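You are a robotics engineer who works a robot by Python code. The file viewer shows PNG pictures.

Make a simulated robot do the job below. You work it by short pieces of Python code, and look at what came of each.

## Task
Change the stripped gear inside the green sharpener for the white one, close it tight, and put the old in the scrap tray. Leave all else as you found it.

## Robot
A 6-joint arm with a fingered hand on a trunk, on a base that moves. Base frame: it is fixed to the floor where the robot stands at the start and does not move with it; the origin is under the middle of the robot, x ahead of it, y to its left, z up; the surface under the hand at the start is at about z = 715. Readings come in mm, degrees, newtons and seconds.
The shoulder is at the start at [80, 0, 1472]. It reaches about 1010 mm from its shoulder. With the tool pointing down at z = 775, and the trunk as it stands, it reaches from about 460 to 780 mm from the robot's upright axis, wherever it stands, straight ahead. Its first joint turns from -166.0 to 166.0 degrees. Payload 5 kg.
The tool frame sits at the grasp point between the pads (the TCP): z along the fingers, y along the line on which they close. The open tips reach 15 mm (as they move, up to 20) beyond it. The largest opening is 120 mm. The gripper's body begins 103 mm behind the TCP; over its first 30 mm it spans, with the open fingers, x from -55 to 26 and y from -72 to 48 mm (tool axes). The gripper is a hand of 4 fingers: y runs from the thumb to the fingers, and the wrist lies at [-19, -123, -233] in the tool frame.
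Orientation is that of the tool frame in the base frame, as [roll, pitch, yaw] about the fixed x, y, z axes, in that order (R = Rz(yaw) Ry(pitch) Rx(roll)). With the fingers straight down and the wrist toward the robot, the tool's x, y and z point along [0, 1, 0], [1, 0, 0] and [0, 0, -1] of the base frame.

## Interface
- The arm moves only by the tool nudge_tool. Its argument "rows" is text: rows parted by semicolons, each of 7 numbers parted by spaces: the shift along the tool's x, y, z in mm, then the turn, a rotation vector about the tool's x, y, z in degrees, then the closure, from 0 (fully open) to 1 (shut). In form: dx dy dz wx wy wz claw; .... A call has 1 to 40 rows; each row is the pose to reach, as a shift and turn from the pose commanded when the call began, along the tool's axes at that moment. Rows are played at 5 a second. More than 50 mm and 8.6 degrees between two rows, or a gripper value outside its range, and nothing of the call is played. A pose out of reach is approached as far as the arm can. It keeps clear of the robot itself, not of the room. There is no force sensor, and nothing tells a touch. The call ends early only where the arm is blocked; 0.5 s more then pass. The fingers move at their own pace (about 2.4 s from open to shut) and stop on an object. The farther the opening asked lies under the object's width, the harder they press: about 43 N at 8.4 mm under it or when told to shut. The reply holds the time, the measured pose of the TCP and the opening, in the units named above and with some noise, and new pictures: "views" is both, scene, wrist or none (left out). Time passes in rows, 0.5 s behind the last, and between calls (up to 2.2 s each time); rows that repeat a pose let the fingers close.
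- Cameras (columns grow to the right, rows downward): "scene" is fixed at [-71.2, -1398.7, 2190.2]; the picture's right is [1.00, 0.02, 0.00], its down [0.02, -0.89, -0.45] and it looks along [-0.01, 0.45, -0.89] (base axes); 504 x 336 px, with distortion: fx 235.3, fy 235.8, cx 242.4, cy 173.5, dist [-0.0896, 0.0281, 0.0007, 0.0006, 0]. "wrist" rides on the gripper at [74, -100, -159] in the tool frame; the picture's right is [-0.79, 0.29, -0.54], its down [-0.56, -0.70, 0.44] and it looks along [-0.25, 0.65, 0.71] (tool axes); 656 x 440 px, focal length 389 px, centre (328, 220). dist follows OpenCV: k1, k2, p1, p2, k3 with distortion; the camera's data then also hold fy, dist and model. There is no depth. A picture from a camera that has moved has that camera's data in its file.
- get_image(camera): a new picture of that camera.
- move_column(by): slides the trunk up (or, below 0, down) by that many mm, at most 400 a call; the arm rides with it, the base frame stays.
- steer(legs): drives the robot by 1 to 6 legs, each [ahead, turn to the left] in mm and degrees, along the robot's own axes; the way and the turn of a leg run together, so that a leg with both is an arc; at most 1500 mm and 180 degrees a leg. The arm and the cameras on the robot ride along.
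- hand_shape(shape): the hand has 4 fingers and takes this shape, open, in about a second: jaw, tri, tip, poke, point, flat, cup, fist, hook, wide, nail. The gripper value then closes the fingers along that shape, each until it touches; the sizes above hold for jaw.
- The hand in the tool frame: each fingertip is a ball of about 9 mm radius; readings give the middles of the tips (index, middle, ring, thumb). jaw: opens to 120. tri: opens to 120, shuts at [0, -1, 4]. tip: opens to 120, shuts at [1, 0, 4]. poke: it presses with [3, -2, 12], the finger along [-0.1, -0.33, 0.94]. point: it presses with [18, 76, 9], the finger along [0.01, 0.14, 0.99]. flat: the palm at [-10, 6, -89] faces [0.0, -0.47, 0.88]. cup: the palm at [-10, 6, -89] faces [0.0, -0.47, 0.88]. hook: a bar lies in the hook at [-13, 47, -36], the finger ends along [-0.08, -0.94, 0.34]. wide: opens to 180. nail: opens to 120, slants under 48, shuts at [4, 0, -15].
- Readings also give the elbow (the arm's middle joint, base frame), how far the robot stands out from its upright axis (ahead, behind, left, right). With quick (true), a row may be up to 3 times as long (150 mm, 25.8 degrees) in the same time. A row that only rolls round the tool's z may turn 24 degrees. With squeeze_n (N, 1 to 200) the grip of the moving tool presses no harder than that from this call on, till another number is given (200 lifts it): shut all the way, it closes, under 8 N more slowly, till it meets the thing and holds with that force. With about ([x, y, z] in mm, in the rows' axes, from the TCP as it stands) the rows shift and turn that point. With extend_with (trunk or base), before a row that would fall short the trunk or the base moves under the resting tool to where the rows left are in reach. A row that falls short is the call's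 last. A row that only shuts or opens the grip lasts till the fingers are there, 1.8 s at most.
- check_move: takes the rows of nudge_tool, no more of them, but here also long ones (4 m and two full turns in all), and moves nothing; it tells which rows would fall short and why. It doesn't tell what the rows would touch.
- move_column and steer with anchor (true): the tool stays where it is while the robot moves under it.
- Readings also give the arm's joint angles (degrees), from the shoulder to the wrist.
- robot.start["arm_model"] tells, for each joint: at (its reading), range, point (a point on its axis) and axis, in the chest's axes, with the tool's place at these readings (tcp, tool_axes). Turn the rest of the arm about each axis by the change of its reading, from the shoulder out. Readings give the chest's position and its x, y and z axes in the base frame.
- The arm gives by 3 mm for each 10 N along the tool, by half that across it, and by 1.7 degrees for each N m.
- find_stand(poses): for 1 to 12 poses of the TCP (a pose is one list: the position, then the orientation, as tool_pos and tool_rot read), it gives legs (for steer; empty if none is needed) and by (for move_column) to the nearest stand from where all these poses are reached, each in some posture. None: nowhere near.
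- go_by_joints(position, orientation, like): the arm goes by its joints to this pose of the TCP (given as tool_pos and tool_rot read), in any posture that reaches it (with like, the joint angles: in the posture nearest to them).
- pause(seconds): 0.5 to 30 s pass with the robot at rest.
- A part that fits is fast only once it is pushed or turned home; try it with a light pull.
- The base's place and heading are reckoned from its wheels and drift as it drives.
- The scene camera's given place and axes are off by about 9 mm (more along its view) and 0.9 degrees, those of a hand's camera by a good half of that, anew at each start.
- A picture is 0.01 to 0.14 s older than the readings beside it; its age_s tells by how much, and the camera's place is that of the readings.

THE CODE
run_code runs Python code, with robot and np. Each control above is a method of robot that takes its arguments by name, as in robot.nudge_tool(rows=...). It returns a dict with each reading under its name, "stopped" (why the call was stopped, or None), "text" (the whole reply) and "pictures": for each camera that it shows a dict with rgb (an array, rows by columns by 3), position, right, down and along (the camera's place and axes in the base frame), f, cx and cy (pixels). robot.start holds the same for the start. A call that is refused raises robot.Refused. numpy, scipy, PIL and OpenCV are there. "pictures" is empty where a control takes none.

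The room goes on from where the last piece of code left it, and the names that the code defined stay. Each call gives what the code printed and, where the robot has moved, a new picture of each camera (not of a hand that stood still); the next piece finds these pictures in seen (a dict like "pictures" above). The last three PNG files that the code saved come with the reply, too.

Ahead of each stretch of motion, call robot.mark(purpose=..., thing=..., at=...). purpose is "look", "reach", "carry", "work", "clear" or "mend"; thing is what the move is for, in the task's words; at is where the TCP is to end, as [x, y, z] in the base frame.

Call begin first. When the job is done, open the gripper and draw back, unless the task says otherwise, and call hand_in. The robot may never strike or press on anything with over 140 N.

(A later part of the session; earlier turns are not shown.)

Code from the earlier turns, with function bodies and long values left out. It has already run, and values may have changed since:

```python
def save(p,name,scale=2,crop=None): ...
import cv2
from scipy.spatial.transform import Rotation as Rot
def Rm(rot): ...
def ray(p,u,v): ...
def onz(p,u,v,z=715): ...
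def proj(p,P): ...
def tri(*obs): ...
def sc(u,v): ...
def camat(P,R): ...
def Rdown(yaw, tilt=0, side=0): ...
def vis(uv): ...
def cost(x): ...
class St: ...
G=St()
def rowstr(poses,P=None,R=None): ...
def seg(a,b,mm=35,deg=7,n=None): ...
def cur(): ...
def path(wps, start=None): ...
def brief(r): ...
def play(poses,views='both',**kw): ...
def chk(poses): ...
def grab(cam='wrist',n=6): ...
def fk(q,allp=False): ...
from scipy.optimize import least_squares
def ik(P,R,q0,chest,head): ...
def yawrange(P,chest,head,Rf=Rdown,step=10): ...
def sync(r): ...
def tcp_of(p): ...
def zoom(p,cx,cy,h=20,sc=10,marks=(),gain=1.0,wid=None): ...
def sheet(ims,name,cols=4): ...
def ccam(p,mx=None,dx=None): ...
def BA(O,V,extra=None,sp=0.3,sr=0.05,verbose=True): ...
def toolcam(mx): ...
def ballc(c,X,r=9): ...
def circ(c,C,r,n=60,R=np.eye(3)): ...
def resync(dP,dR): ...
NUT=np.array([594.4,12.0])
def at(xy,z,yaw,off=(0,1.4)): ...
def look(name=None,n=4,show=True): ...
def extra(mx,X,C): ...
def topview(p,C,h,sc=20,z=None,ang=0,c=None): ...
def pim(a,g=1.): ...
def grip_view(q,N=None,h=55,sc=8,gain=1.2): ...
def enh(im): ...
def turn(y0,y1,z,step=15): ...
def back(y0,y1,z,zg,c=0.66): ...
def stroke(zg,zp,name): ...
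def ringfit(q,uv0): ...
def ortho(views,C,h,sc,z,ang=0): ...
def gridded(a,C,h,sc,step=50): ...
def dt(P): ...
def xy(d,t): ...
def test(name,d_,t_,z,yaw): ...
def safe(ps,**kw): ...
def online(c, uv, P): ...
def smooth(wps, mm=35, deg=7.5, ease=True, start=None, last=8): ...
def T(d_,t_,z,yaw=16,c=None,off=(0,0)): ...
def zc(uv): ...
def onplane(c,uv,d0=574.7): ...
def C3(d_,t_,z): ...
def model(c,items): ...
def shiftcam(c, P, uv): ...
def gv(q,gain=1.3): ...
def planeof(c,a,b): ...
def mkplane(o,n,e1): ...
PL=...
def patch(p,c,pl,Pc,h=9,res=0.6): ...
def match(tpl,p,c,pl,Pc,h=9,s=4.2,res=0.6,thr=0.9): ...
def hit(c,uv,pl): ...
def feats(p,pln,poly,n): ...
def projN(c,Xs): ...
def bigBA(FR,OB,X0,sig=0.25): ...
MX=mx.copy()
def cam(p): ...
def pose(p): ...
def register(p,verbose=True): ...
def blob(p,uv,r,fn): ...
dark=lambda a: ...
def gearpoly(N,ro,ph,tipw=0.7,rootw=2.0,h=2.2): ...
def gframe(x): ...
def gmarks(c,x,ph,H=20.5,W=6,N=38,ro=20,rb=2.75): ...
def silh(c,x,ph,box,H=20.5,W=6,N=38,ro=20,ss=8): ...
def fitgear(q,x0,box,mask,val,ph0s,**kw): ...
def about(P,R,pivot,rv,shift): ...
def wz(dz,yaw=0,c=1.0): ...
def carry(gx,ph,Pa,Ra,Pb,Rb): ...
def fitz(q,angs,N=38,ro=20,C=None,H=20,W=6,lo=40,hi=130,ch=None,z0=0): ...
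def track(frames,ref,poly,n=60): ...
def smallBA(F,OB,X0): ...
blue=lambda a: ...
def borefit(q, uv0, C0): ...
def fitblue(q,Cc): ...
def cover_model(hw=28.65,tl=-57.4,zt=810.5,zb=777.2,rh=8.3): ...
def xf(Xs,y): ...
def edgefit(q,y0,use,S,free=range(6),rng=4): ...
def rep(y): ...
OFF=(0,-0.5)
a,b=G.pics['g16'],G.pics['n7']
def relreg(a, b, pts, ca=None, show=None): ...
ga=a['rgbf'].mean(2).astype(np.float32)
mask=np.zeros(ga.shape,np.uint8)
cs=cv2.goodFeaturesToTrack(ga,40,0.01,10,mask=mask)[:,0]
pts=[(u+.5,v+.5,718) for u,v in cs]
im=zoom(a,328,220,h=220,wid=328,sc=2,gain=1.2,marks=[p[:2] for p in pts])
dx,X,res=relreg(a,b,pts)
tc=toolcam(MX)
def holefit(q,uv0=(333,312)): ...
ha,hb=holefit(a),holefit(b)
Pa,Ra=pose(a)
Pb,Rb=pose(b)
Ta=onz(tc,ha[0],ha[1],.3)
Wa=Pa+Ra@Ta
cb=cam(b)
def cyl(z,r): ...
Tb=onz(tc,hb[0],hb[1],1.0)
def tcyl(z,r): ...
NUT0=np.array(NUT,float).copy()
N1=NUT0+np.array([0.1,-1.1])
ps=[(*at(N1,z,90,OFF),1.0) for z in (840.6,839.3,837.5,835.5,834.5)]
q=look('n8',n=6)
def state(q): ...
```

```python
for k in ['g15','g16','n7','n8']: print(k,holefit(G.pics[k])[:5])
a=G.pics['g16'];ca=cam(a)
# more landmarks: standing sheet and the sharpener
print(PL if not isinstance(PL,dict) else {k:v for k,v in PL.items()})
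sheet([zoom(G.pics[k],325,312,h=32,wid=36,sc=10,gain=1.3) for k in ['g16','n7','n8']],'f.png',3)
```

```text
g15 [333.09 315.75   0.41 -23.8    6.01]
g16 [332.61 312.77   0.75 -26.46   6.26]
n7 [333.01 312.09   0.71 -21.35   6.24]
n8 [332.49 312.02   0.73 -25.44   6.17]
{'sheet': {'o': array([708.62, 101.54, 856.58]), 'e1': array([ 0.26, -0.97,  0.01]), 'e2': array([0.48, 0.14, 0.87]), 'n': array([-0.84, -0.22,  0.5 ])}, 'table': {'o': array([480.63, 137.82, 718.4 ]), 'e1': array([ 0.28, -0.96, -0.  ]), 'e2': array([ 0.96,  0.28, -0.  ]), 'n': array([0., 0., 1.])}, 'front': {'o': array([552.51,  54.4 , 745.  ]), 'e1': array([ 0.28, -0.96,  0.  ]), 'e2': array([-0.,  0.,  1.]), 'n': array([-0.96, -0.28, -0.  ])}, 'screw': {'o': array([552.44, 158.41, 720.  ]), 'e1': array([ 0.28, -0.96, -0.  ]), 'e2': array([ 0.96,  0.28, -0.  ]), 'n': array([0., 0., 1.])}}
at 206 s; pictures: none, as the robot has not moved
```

View /workdir/runs/start0/f.png

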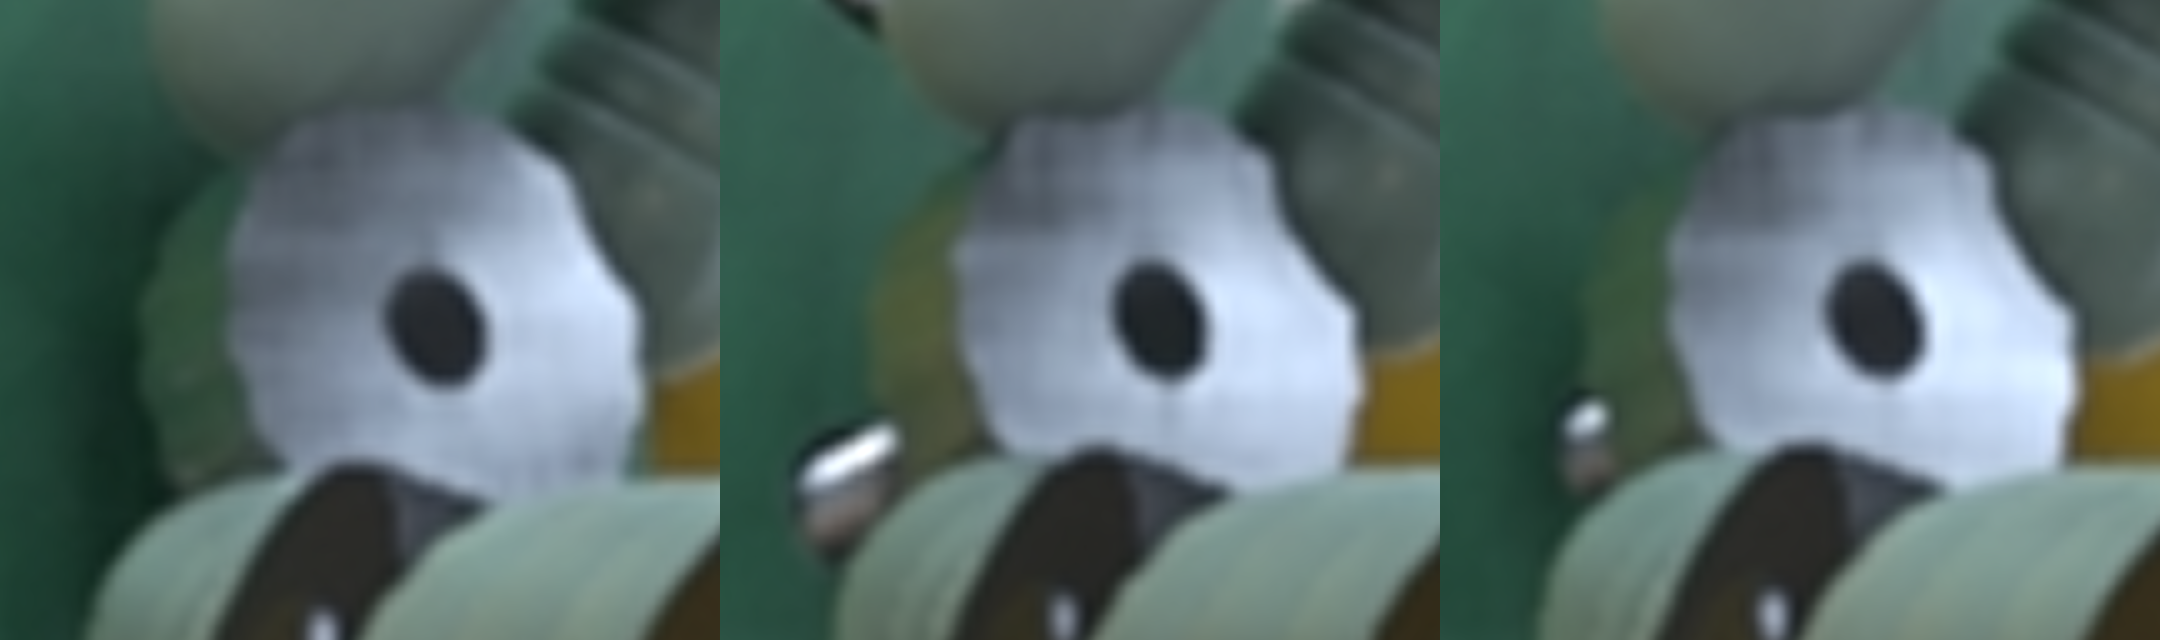

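```python
N1=NUT0+np.array([0.0,-0.6])
ps=[(*at(N1,z,90,OFF),1.0) for z in (832.5,830.5,828.5,827)]
r=play(ps,views=None)
q=look('n9',n=6)
state(q);print(holefit(q)[:5])
sheet([zoom(G.pics[k],325,312,h=32,wid=36,sc=10,gain=1.3) for k in ['g15','g16','n8','n9']],'g.png',2)
```

```text
{'time_s': 206.5, 'tool_pos': [595.2, 10.5, 827.0], 'tool_rot': [179.6, -0.3, 179.9], 'opening': 16.4, 'joint angles': [102.3, 36.7, 0.0, 53.0, 30.5, -112.4, -122.8], 'fingertips': [[11.9, 15.8, 4.2], [-11.8, 14.9, 3.8], [-32.5, -5.3, -78.1], [0.9, -18.9, 3.6]], 'stopped': None}
  err [ 0.8 -1.4  0. ] [ 0.4  0.3 -0.1]
true tcp [593.99   9.27 827.18] dP [-0.41 -2.63  0.18] dR [ 0.48  0.29 -0.05]
37 dx [-0.21  1.35  0.54  0.11  0.06  0.03] rms 0.19
reg tcp [593.77  10.62 827.71] cmd [594.4  11.9 827. ] rot [ 0.6   0.35 -0.02] hole px [333.1  311.44] stud-hole [-0.78  0.14]
[333.1  311.44   0.42 -24.54   6.4 ]
at 207 s; pictures: scene, wrist, g.png
```

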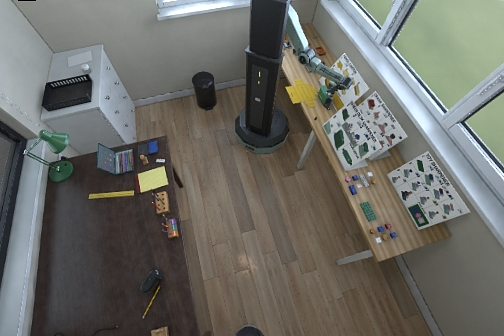

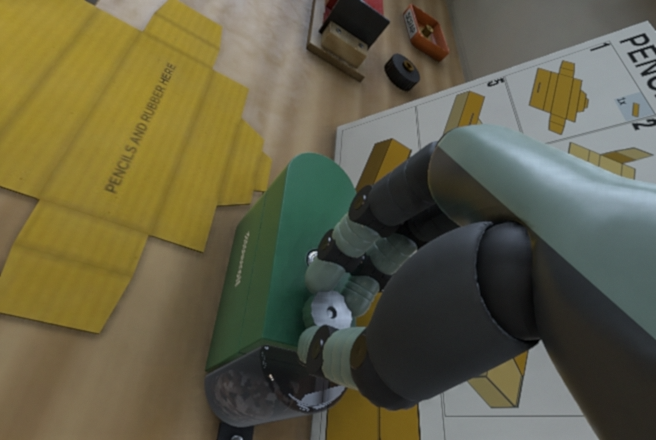

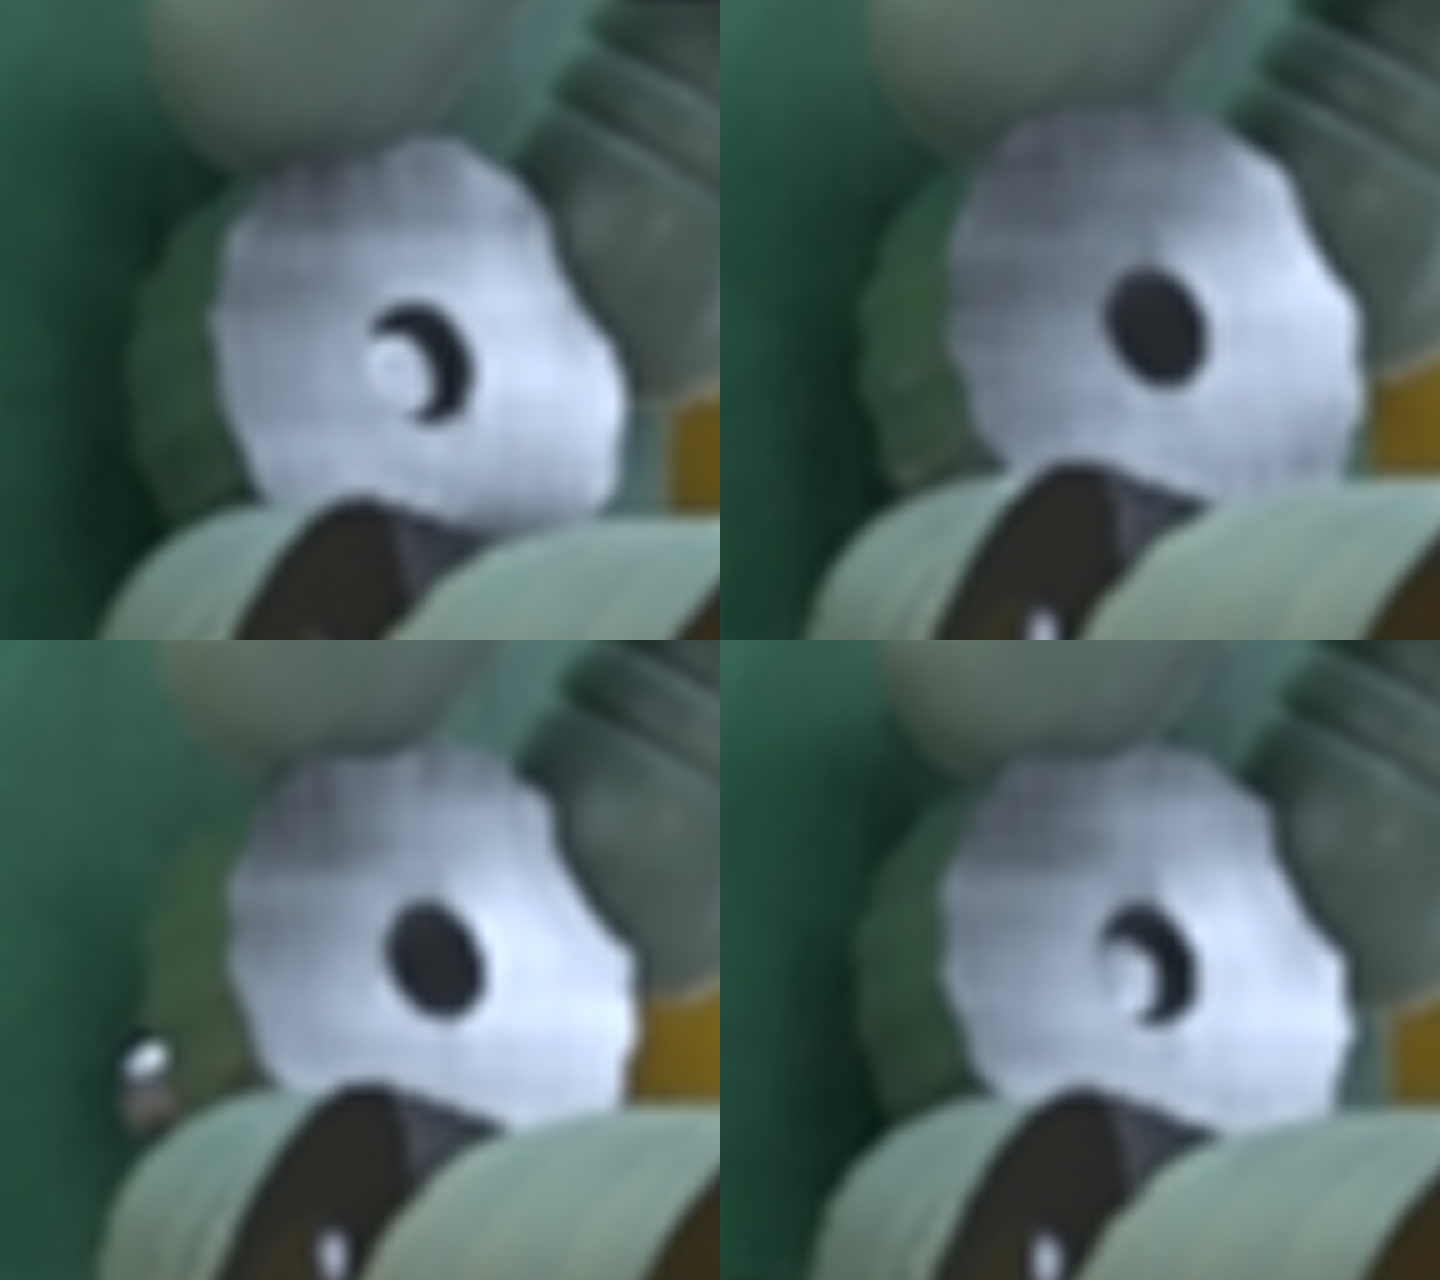

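```python
OFF0=tuple(OFF);OFF1=(-0.6,1.0)
robot.mark(purpose="work",thing="screw the knurled nut down on the sharpener's cover",at=[float(v) for v in at(NUT,823,-120,OFF0)[0]])
OFF=OFF1
ps=[(*at(NUT,825.2,90,OFF),1.0)]+turn(90,-120,825.2,18)
OFF=OFF0
print(len(ps))
r=play(ps,views=None)
q=look('s1',n=6)
print(q['ft'])
sheet([zoom(G.pics[k],325,312,h=42,wid=46,sc=8,gain=1.3) for k in ['n9','s1']],'h.png',2)
```

```text
14
{'time_s': 210.0, 'tool_pos': [597.0, 12.3, 826.6], 'tool_rot': [179.9, 0.4, -30.1], 'opening': 17.5, 'joint angles': [79.4, 21.1, 0.0, 79.0, -37.6, -106.7, 94.6], 'fingertips': [[11.9, 15.8, 4.2], [-12.3, 15.6, 3.8], [-32.5, -5.3, -78.1], [-0.2, -17.7, 3.2]], 'stopped': None}
  err [ 1.58 -0.27  1.4 ] [ 0.11  0.4  -0.1 ]
true tcp [595.77  12.62 825.65] dP [0.35 0.05 0.45] dR [0.03 0.39 0.03]
[[ 11.9  15.8   4.2]
 [-12.3  15.6   3.8]
 [-32.5  -5.3 -78.1]
 [ -0.2 -17.7   3.2]]
at 210 s; pictures: scene, wrist, h.png
```

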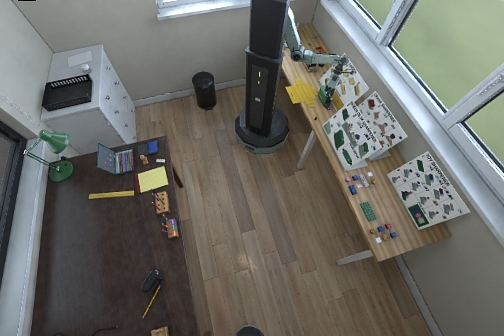

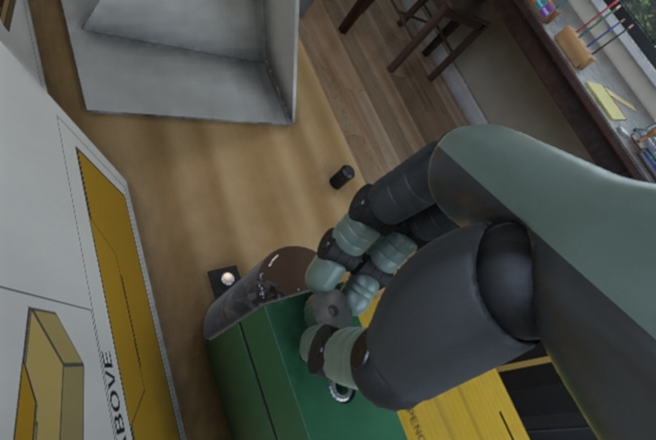

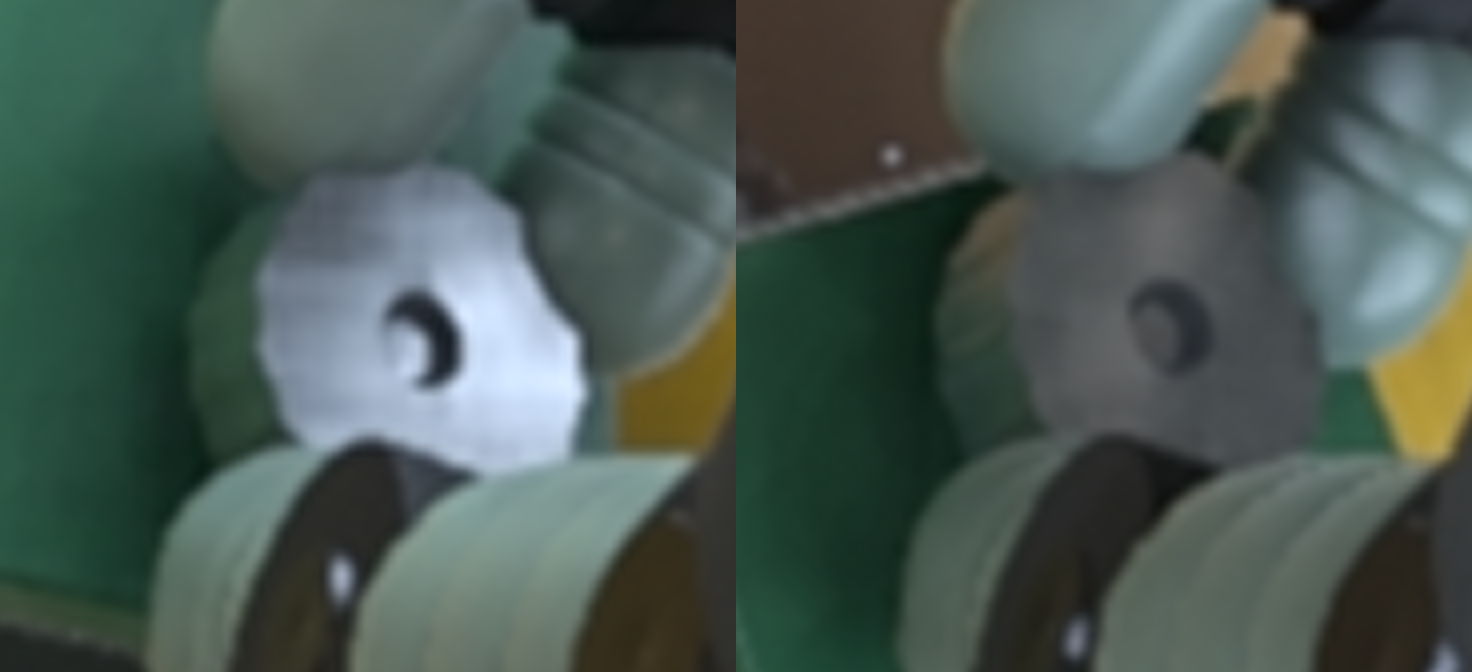

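```python
def cw(zg,name,zb=825.2,**kw):
    r=play(back(-120,90,zb,zg),views=None,**kw)
    q=look(name+'a')
    h=ringfit(q,(332.5,313));print(name,'ring',h[:4].round(2))
    r=play(turn(90,-120,zg,18),views=None)
    q=look(name+'b');print(q['ft'][[0,1,3]].tolist())
cw(824.3,'s2');cw(823.8,'s3')
sheet([zoom(G.pics[k],325,312,h=42,wid=46,sc=7,gain=1.3) for k in ['s2a','s2b','s3a','s3b']],'i.png',2)
for k in ['g8','g9','g10','g11','g12','g13','g14','g15']:
    q=G.pics[k];print(k,Rot.from_matrix(q['cmd'][1]).as_euler('xyz',degrees=True)[2].round(),q['cmd'][0][2],ringfit(q,(332.5,314))[:4].round(2))
```

```text
{'time_s': 216.6, 'tool_pos': [595.3, 13.3, 825.2], 'tool_rot': [179.7, -0.2, 179.9], 'opening': 16.0, 'joint angles': [102.1, 36.4, 0.0, 53.0, 30.4, -112.0, -123.0], 'fingertips': [[11.3, 13.2, 4.8], [-11.4, 13.7, 4.6], [-33.4, -7.9, -70.7], [0.1, -21.6, 2.7]], 'stopped': None}
  err [0.9 0.8 0.9] [ 0.3  0.2 -0.1]
true tcp [593.77  12.59 824.4 ] dP [-0.63  0.09  0.1 ] dR [0.47 0.26 0.06]
s2 ring [333.26 315.08  -2.18   0.82]
{'time_s': 220.0, 'tool_pos': [593.4, 9.7, 824.9], 'tool_rot': [-180.0, 0.0, -30.0], 'opening': 14.9, 'joint angles': [79.6, 20.7, 0.0, 79.4, -37.5, -106.2, 94.6], 'fingertips': [[11.3, 13.2, 4.8], [-11.4, 13.7, 4.6], [-33.5, -5.1, -77.3], [1.9, -21.8, 3.1]], 'stopped': None}
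  err [-0.75 -1.87  0.6 ] [ 0. -0. -0.]
true tcp [593.3    9.61 825.67] dP [-0.85 -1.96  1.37] dR [-0.04  0.07  0.09]
[[11.3, 13.2, 4.8], [-11.4, 13.7, 4.6], [1.9, -21.8, 3.1]]
{'time_s': 226.9, 'tool_pos': [594.5, 13.6, 823.9], 'tool_rot': [179.8, 0.0, 179.9], 'opening': 19.5, 'joint angles': [102.2, 36.5, 0.0, 52.8, 30.4, -111.8, -123.1], 'fingertips': [[10.9, 14.9, 3.4], [-11.8, 13.7, 4.9], [-32.9, -5.5, -75.4], [0.3, -21.0, 3.1]], 'stopped': None}
  err [0.1 1.1 0.1] [ 0.2 -0.  -0.1]
true tcp [594.95  12.81 823.51] dP [ 0.55  0.31 -0.29] dR [ 0.38  0.19 -0.11]
s3 ring [333.64 313.78  -1.45   0.73]
{'time_s': 230.2, 'tool_pos': [593.5, 10.7, 824.5], 'tool_rot': [-180.0, 0.3, -30.2], 'opening': 16.6, 'joint angles': [79.7, 20.8, 0.0, 79.2, -37.4, -106.4, 94.8], 'fingertips': [[10.6, 15.3, 3.8], [-11.8, 13.7, 4.9], [-32.9, -4.9, -78.4], [0.3, -21.0, 3.1]], 'stopped': None}
  err [-0.65 -0.87  0.7 ] [ 0.15  0.26 -0.2 ]
true tcp [593.42   9.12 825.94] dP [-0.73 -2.45  2.14] dR [ 0.08  0.21 -0.15]
[[10.6, 15.3, 3.8], [-11.8, 13.7, 4.9], [0.3, -21.0, 3.1]]
g8 180.0 821.5 [ 336.17  283.43    9.24 -101.01]
g9 -30.0 822.5 [332.63 319.92  -0.2   -0.53]
g10 180.0 822.5 [334.29 314.54  -0.29   0.02]
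g11 180.0 828.0 [332.6  315.38  -0.27   0.02]
g12 180.0 828.5 [330.54 314.21  -0.7    0.43]
g13 180.0 829.0 [330.62 315.18  -1.33   0.54]
g14 180.0 829.5 [331.96 314.45  -1.97   1.01]
g15 180.0 830.0 [331.08 316.45  -2.69   1.11]
at 230 s; pictures: scene, wrist, i.png
```

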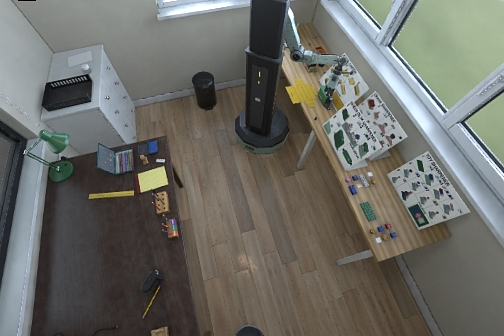

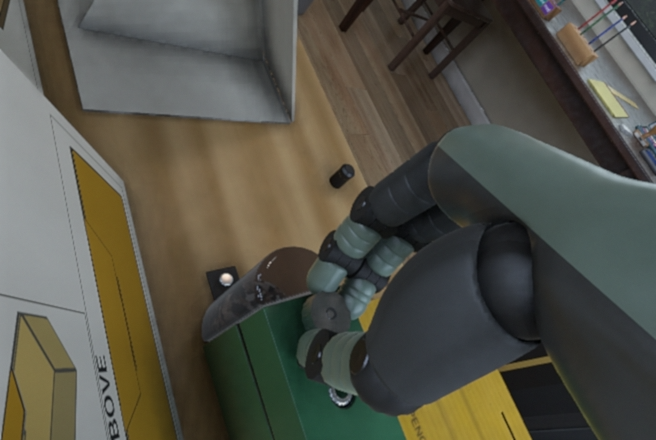

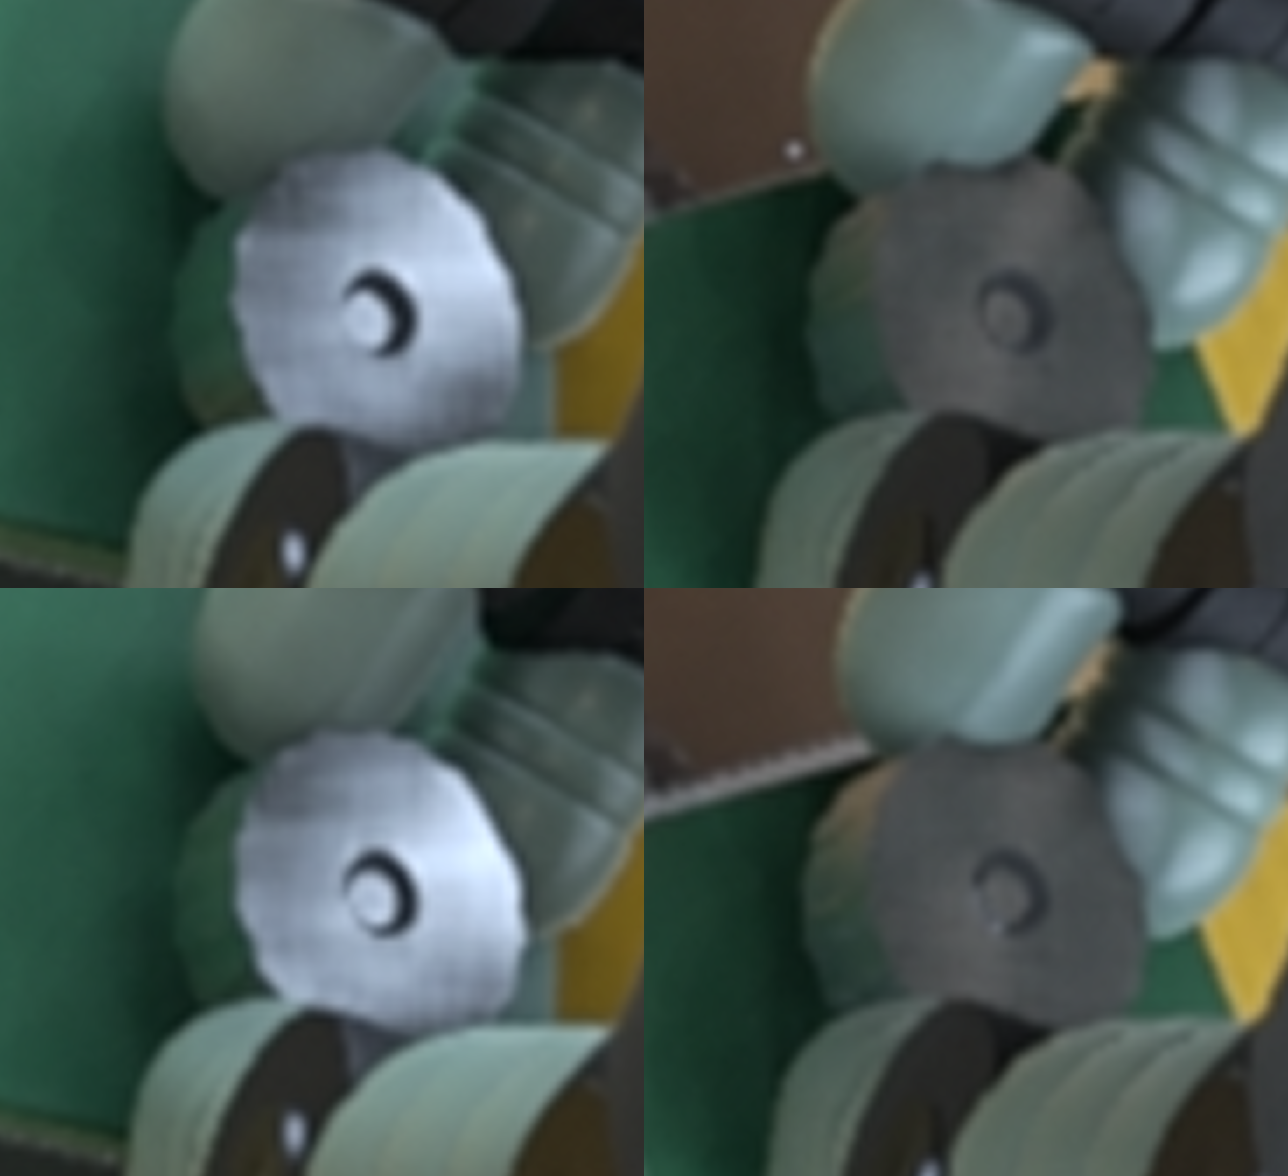

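```python
cw(823.3,'s4')
r=play(back(-120,90,825.2,823.0),views=None)
q=look('s5a');print(ringfit(q,(332.5,313))[:4].round(2))
sheet([zoom(G.pics[k],325,312,h=42,wid=46,sc=7,gain=1.3) for k in ['s4a','s4b','s5a','g10','g8','g7']],'j.png',3)
for k in ['g4','g5','g6','g7','g8','g9','g10']:
    q=G.pics[k];print(k,Rot.from_matrix(q['cmd'][1]).as_euler('xyz',degrees=True)[2].round()-90,q['cmd'][0][2],q['cmd'][2])
```

```text
{'time_s': 236.6, 'tool_pos': [595.5, 12.2, 824.4], 'tool_rot': [180.0, -0.2, 179.9], 'opening': 14.9, 'joint angles': [102.1, 36.4, 0.0, 53.1, 30.2, -111.9, -122.9], 'fingertips': [[11.5, 15.4, 5.2], [-10.6, 15.1, 4.5], [-32.6, -8.2, -72.6], [0.2, -20.2, 4.0]], 'stopped': None}
  err [ 1.1 -0.3  1.1] [ 0.   0.2 -0.1]
true tcp [594.69  11.99 825.42] dP [ 0.29 -0.51  2.12] dR [ 0.15  0.27 -0.03]
s4 ring [332.49 313.08  -0.7    0.43]
{'time_s': 240.0, 'tool_pos': [594.8, 10.6, 824.9], 'tool_rot': [-179.8, 0.3, -30.2], 'opening': 13.3, 'joint angles': [79.6, 20.8, 0.0, 79.1, -37.3, -106.3, 94.8], 'fingertips': [[11.5, 15.4, 5.2], [-12.3, 14.7, 5.5], [-32.9, -5.3, -77.8], [0.6, -19.1, 4.6]], 'stopped': None}
  err [ 0.65 -0.97  1.6 ] [ 0.32  0.16 -0.2 ]
true tcp [594.8   11.43 823.93] dP [ 0.65 -0.13  0.63] dR [ 0.1   0.06 -0.18]
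[[11.5, 15.4, 5.2], [-12.3, 14.7, 5.5], [0.6, -19.1, 4.6]]
{'time_s': 246.8, 'tool_pos': [594.3, 13.0, 824.3], 'tool_rot': [179.5, -0.2, 180.0], 'opening': 15.7, 'joint angles': [102.2, 36.6, 0.0, 52.6, 30.5, -111.9, -123.1], 'fingertips': [[12.2, 12.9, 5.3], [-10.6, 14.2, 4.8], [-32.3, -7.3, -76.1], [-0.9, -21.9, 3.3]], 'stopped': None}
  err [-0.1  0.5  1.3] [ 0.5  0.2 -0. ]
true tcp [593.88  12.12 824.61] dP [-0.52 -0.38  1.61] dR [0.55 0.29 0.07]
[332.55 315.53  -0.5   -0.03]
g4 -90.0 823.0 1.0
g5 -30.0 820.5 1.0
g6 -30.0 817.0 0.66
g7 -30.0 821.5 1.0
g8 90.0 821.5 1.0
g9 -120.0 822.5 1.0
g10 90.0 822.5 1.0
at 247 s; pictures: scene, wrist, j.png
```

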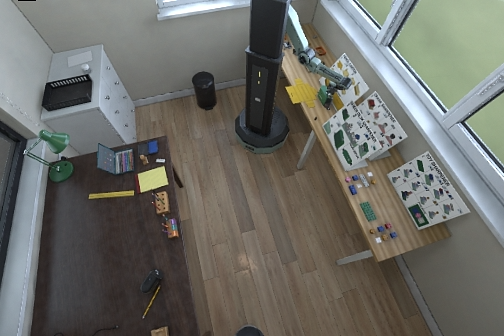

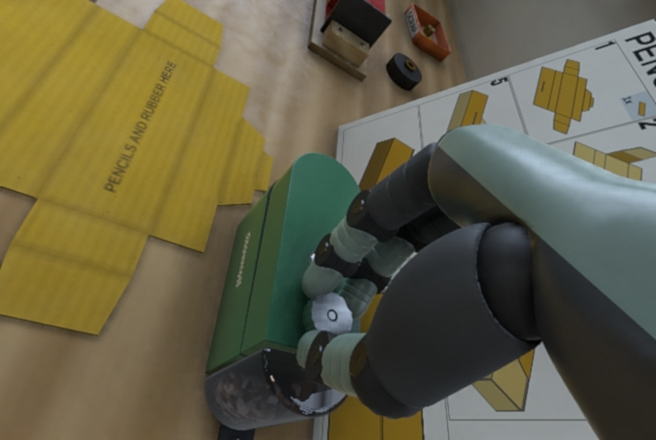

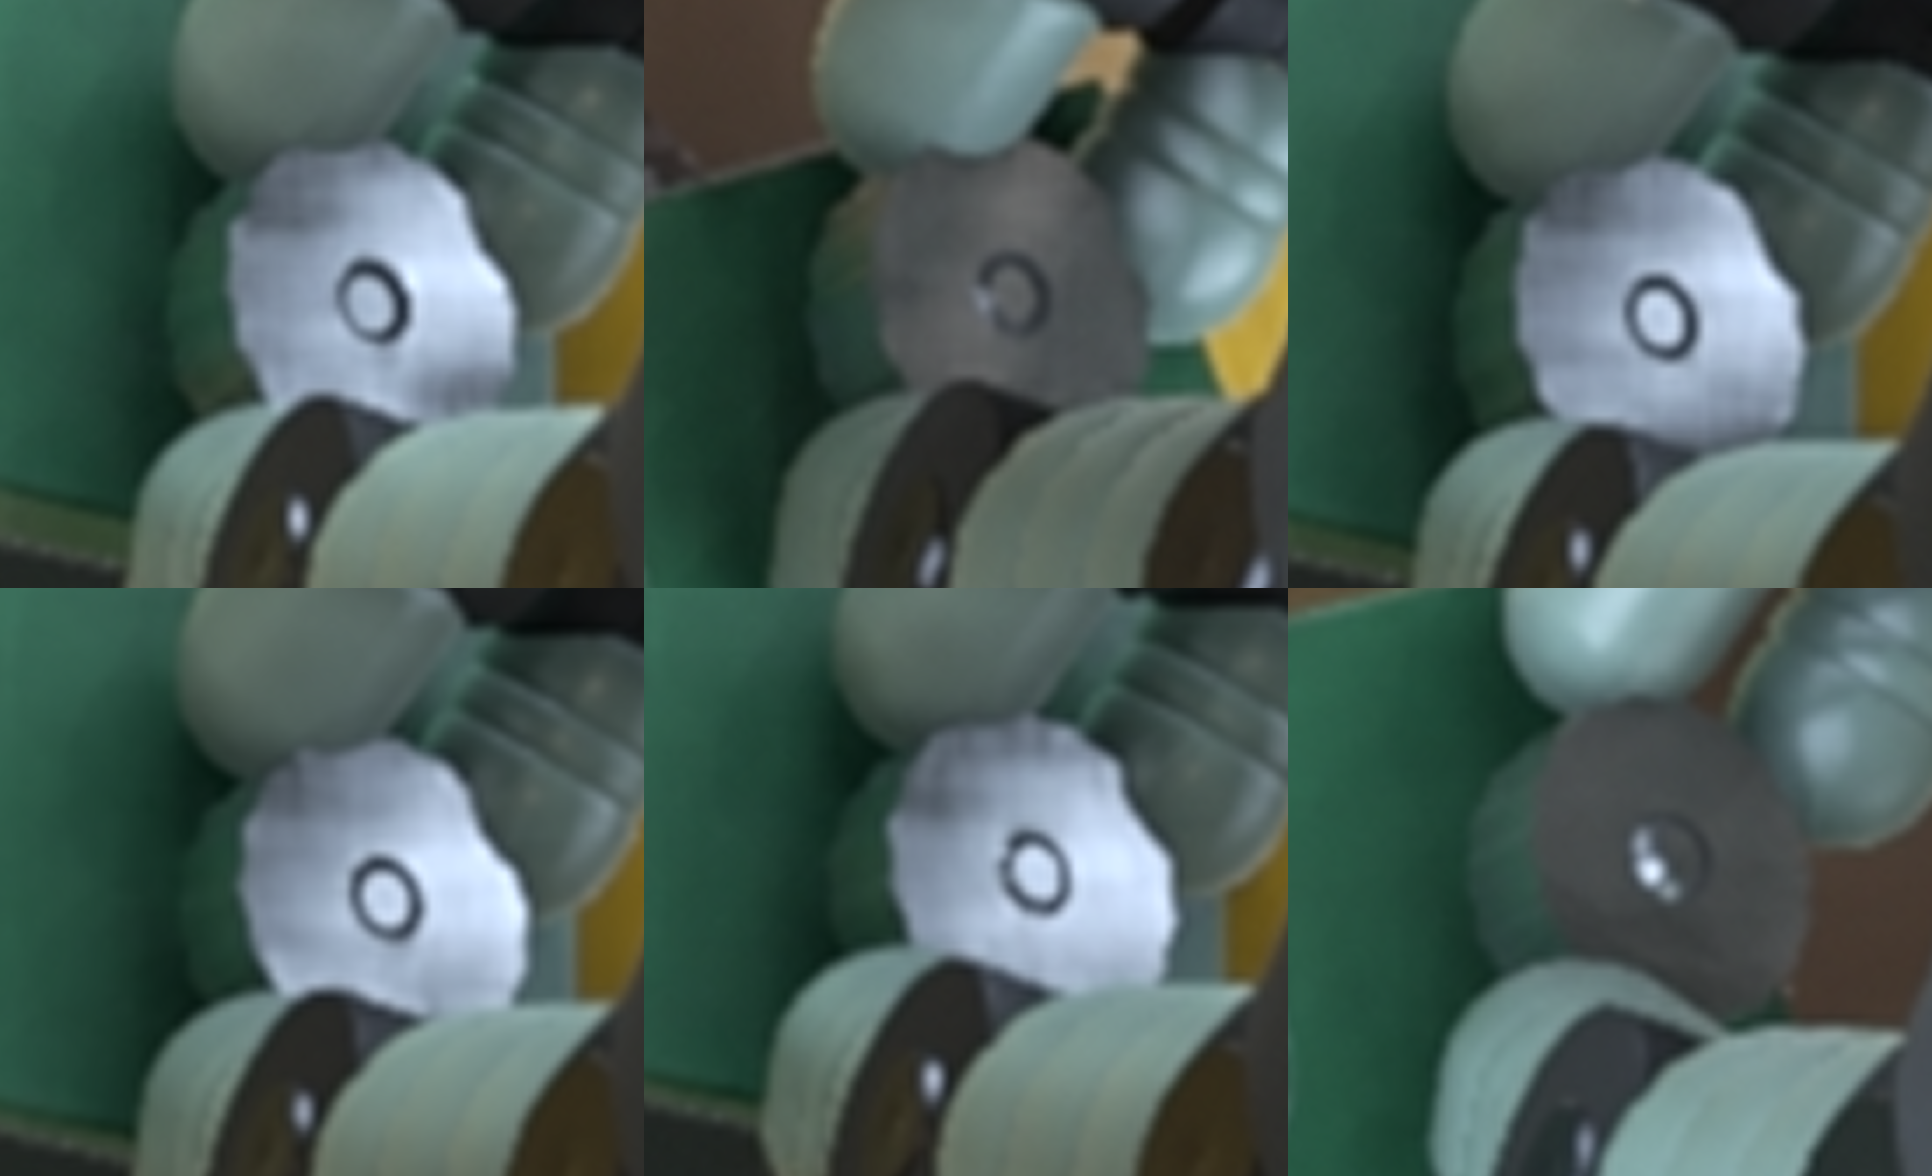

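```python
r=play(turn(90,-120,823.0,18),views=None)
q=look('s5b');print(q['ft'][[0,1,3]].tolist())
r=play(back(-120,90,825.2,822.8),views=None)
q=look('s6a');print(ringfit(q,(332.5,314))[:4].round(2), ringfit(G.pics['g8'],(335,311))[:4].round(2))
sheet([zoom(G.pics[k],325,312,h=42,wid=46,sc=7,gain=1.3) for k in ['s5a','s5b','s6a','g8']],'k.png',2)
```

```text
{'time_s': 250.1, 'tool_pos': [594.9, 10.2, 823.8], 'tool_rot': [179.6, 0.0, -30.1], 'opening': 14.9, 'joint angles': [79.5, 20.8, 0.0, 79.0, -37.9, -106.1, 94.9], 'fingertips': [[12.2, 12.9, 5.3], [-10.6, 14.2, 4.8], [-32.8, -5.2, -77.4], [-0.9, -21.9, 3.3]], 'stopped': None}
  err [ 0.75 -1.37  0.8 ] [-0.35  0.2  -0.1 ]
true tcp [594.21  10.32 824.61] dP [ 0.06 -1.25  1.61] dR [-0.41  0.22  0.02]
[[12.2, 12.9, 5.3], [-10.6, 14.2, 4.8], [-0.9, -21.9, 3.3]]
{'time_s': 256.9, 'tool_pos': [595.6, 13.2, 824.8], 'tool_rot': [179.6, -0.3, -179.8], 'opening': 15.6, 'joint angles': [102.1, 36.5, 0.0, 52.6, 30.4, -111.9, -123.3], 'fingertips': [[11.2, 12.8, 5.0], [-11.5, 12.8, 4.6], [-32.8, -7.1, -75.9], [-0.9, -21.9, 3.3]], 'stopped': None}
  err [1.2 0.7 2. ] [0.4 0.3 0.2]
true tcp [594.99  12.8  824.15] dP [0.59 0.3  1.35] dR [0.5  0.26 0.17]
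[331.79 316.52   0.1   -0.12] [334.94 310.69   0.13  -0.06]
at 257 s; pictures: scene, wrist, k.png
```

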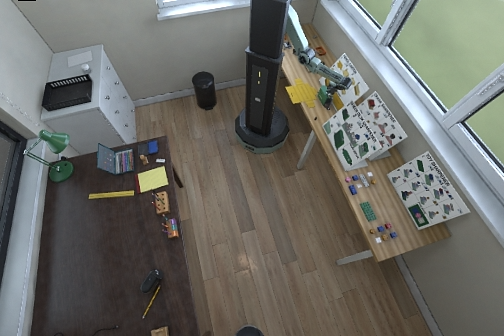

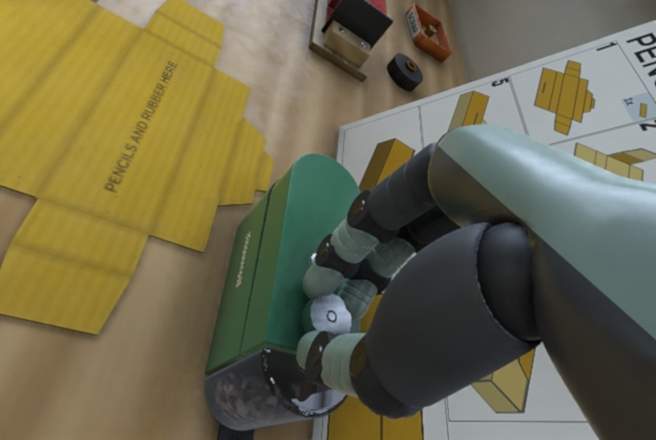

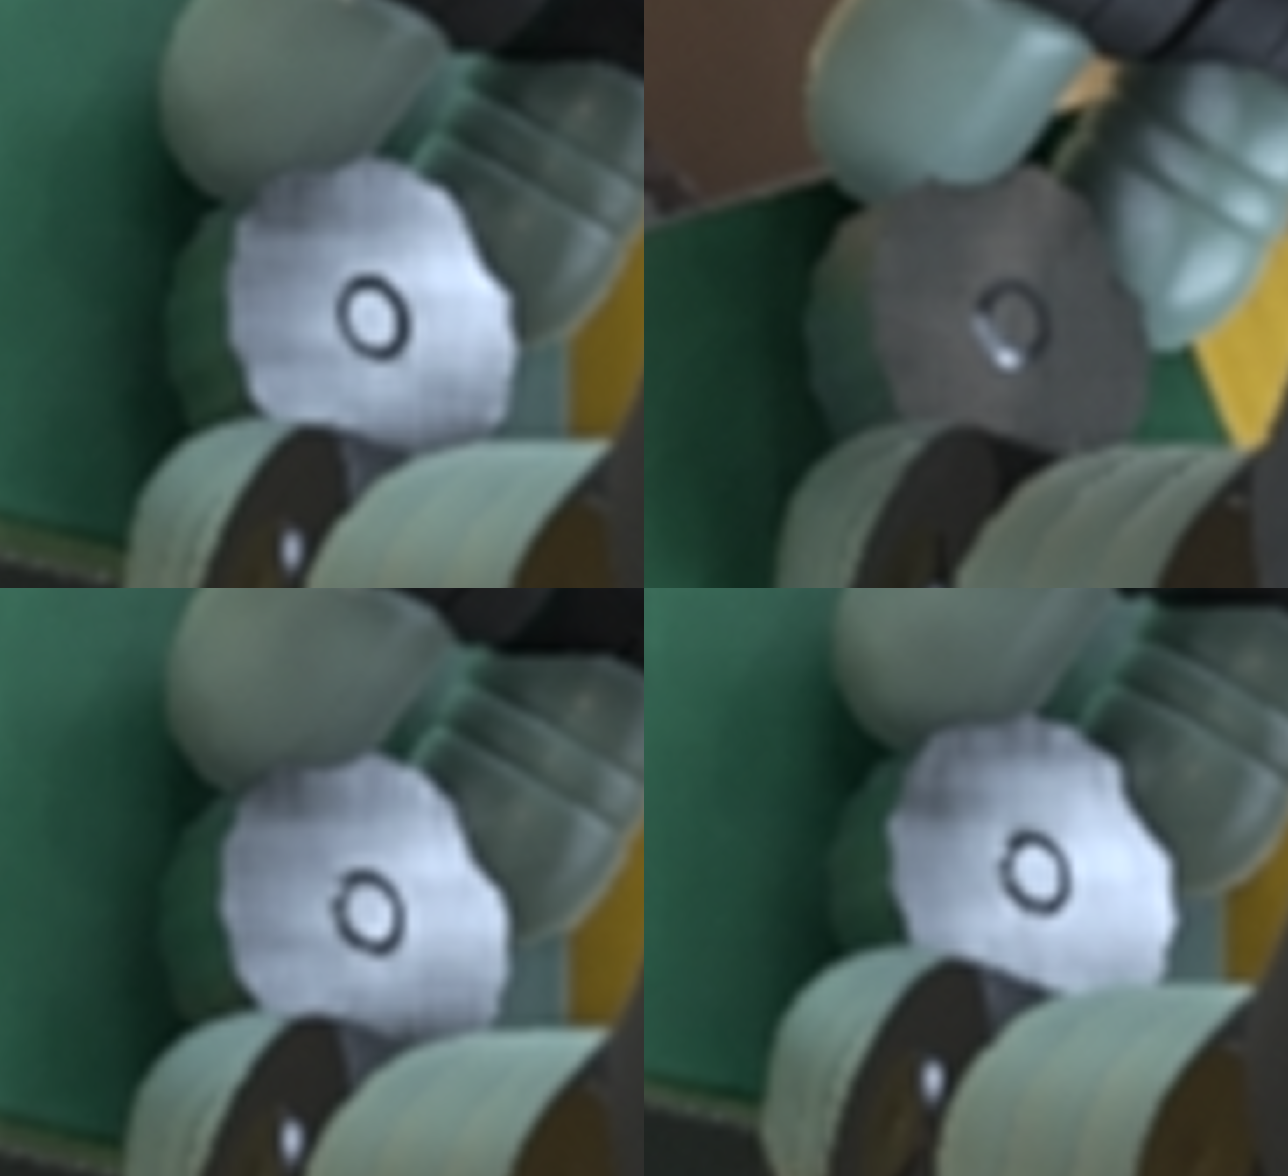

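```python
ks=['g8','g10','g12','g15','n9','s2a','s3a','s4a','s5a','s6a']
sheet([zoom(G.pics[k],270,270,h=135,wid=75,sc=3,gain=1.4) for k in ks],'l.png',5)
```

```text
at 257 s; pictures: none, as the robot has not moved
```

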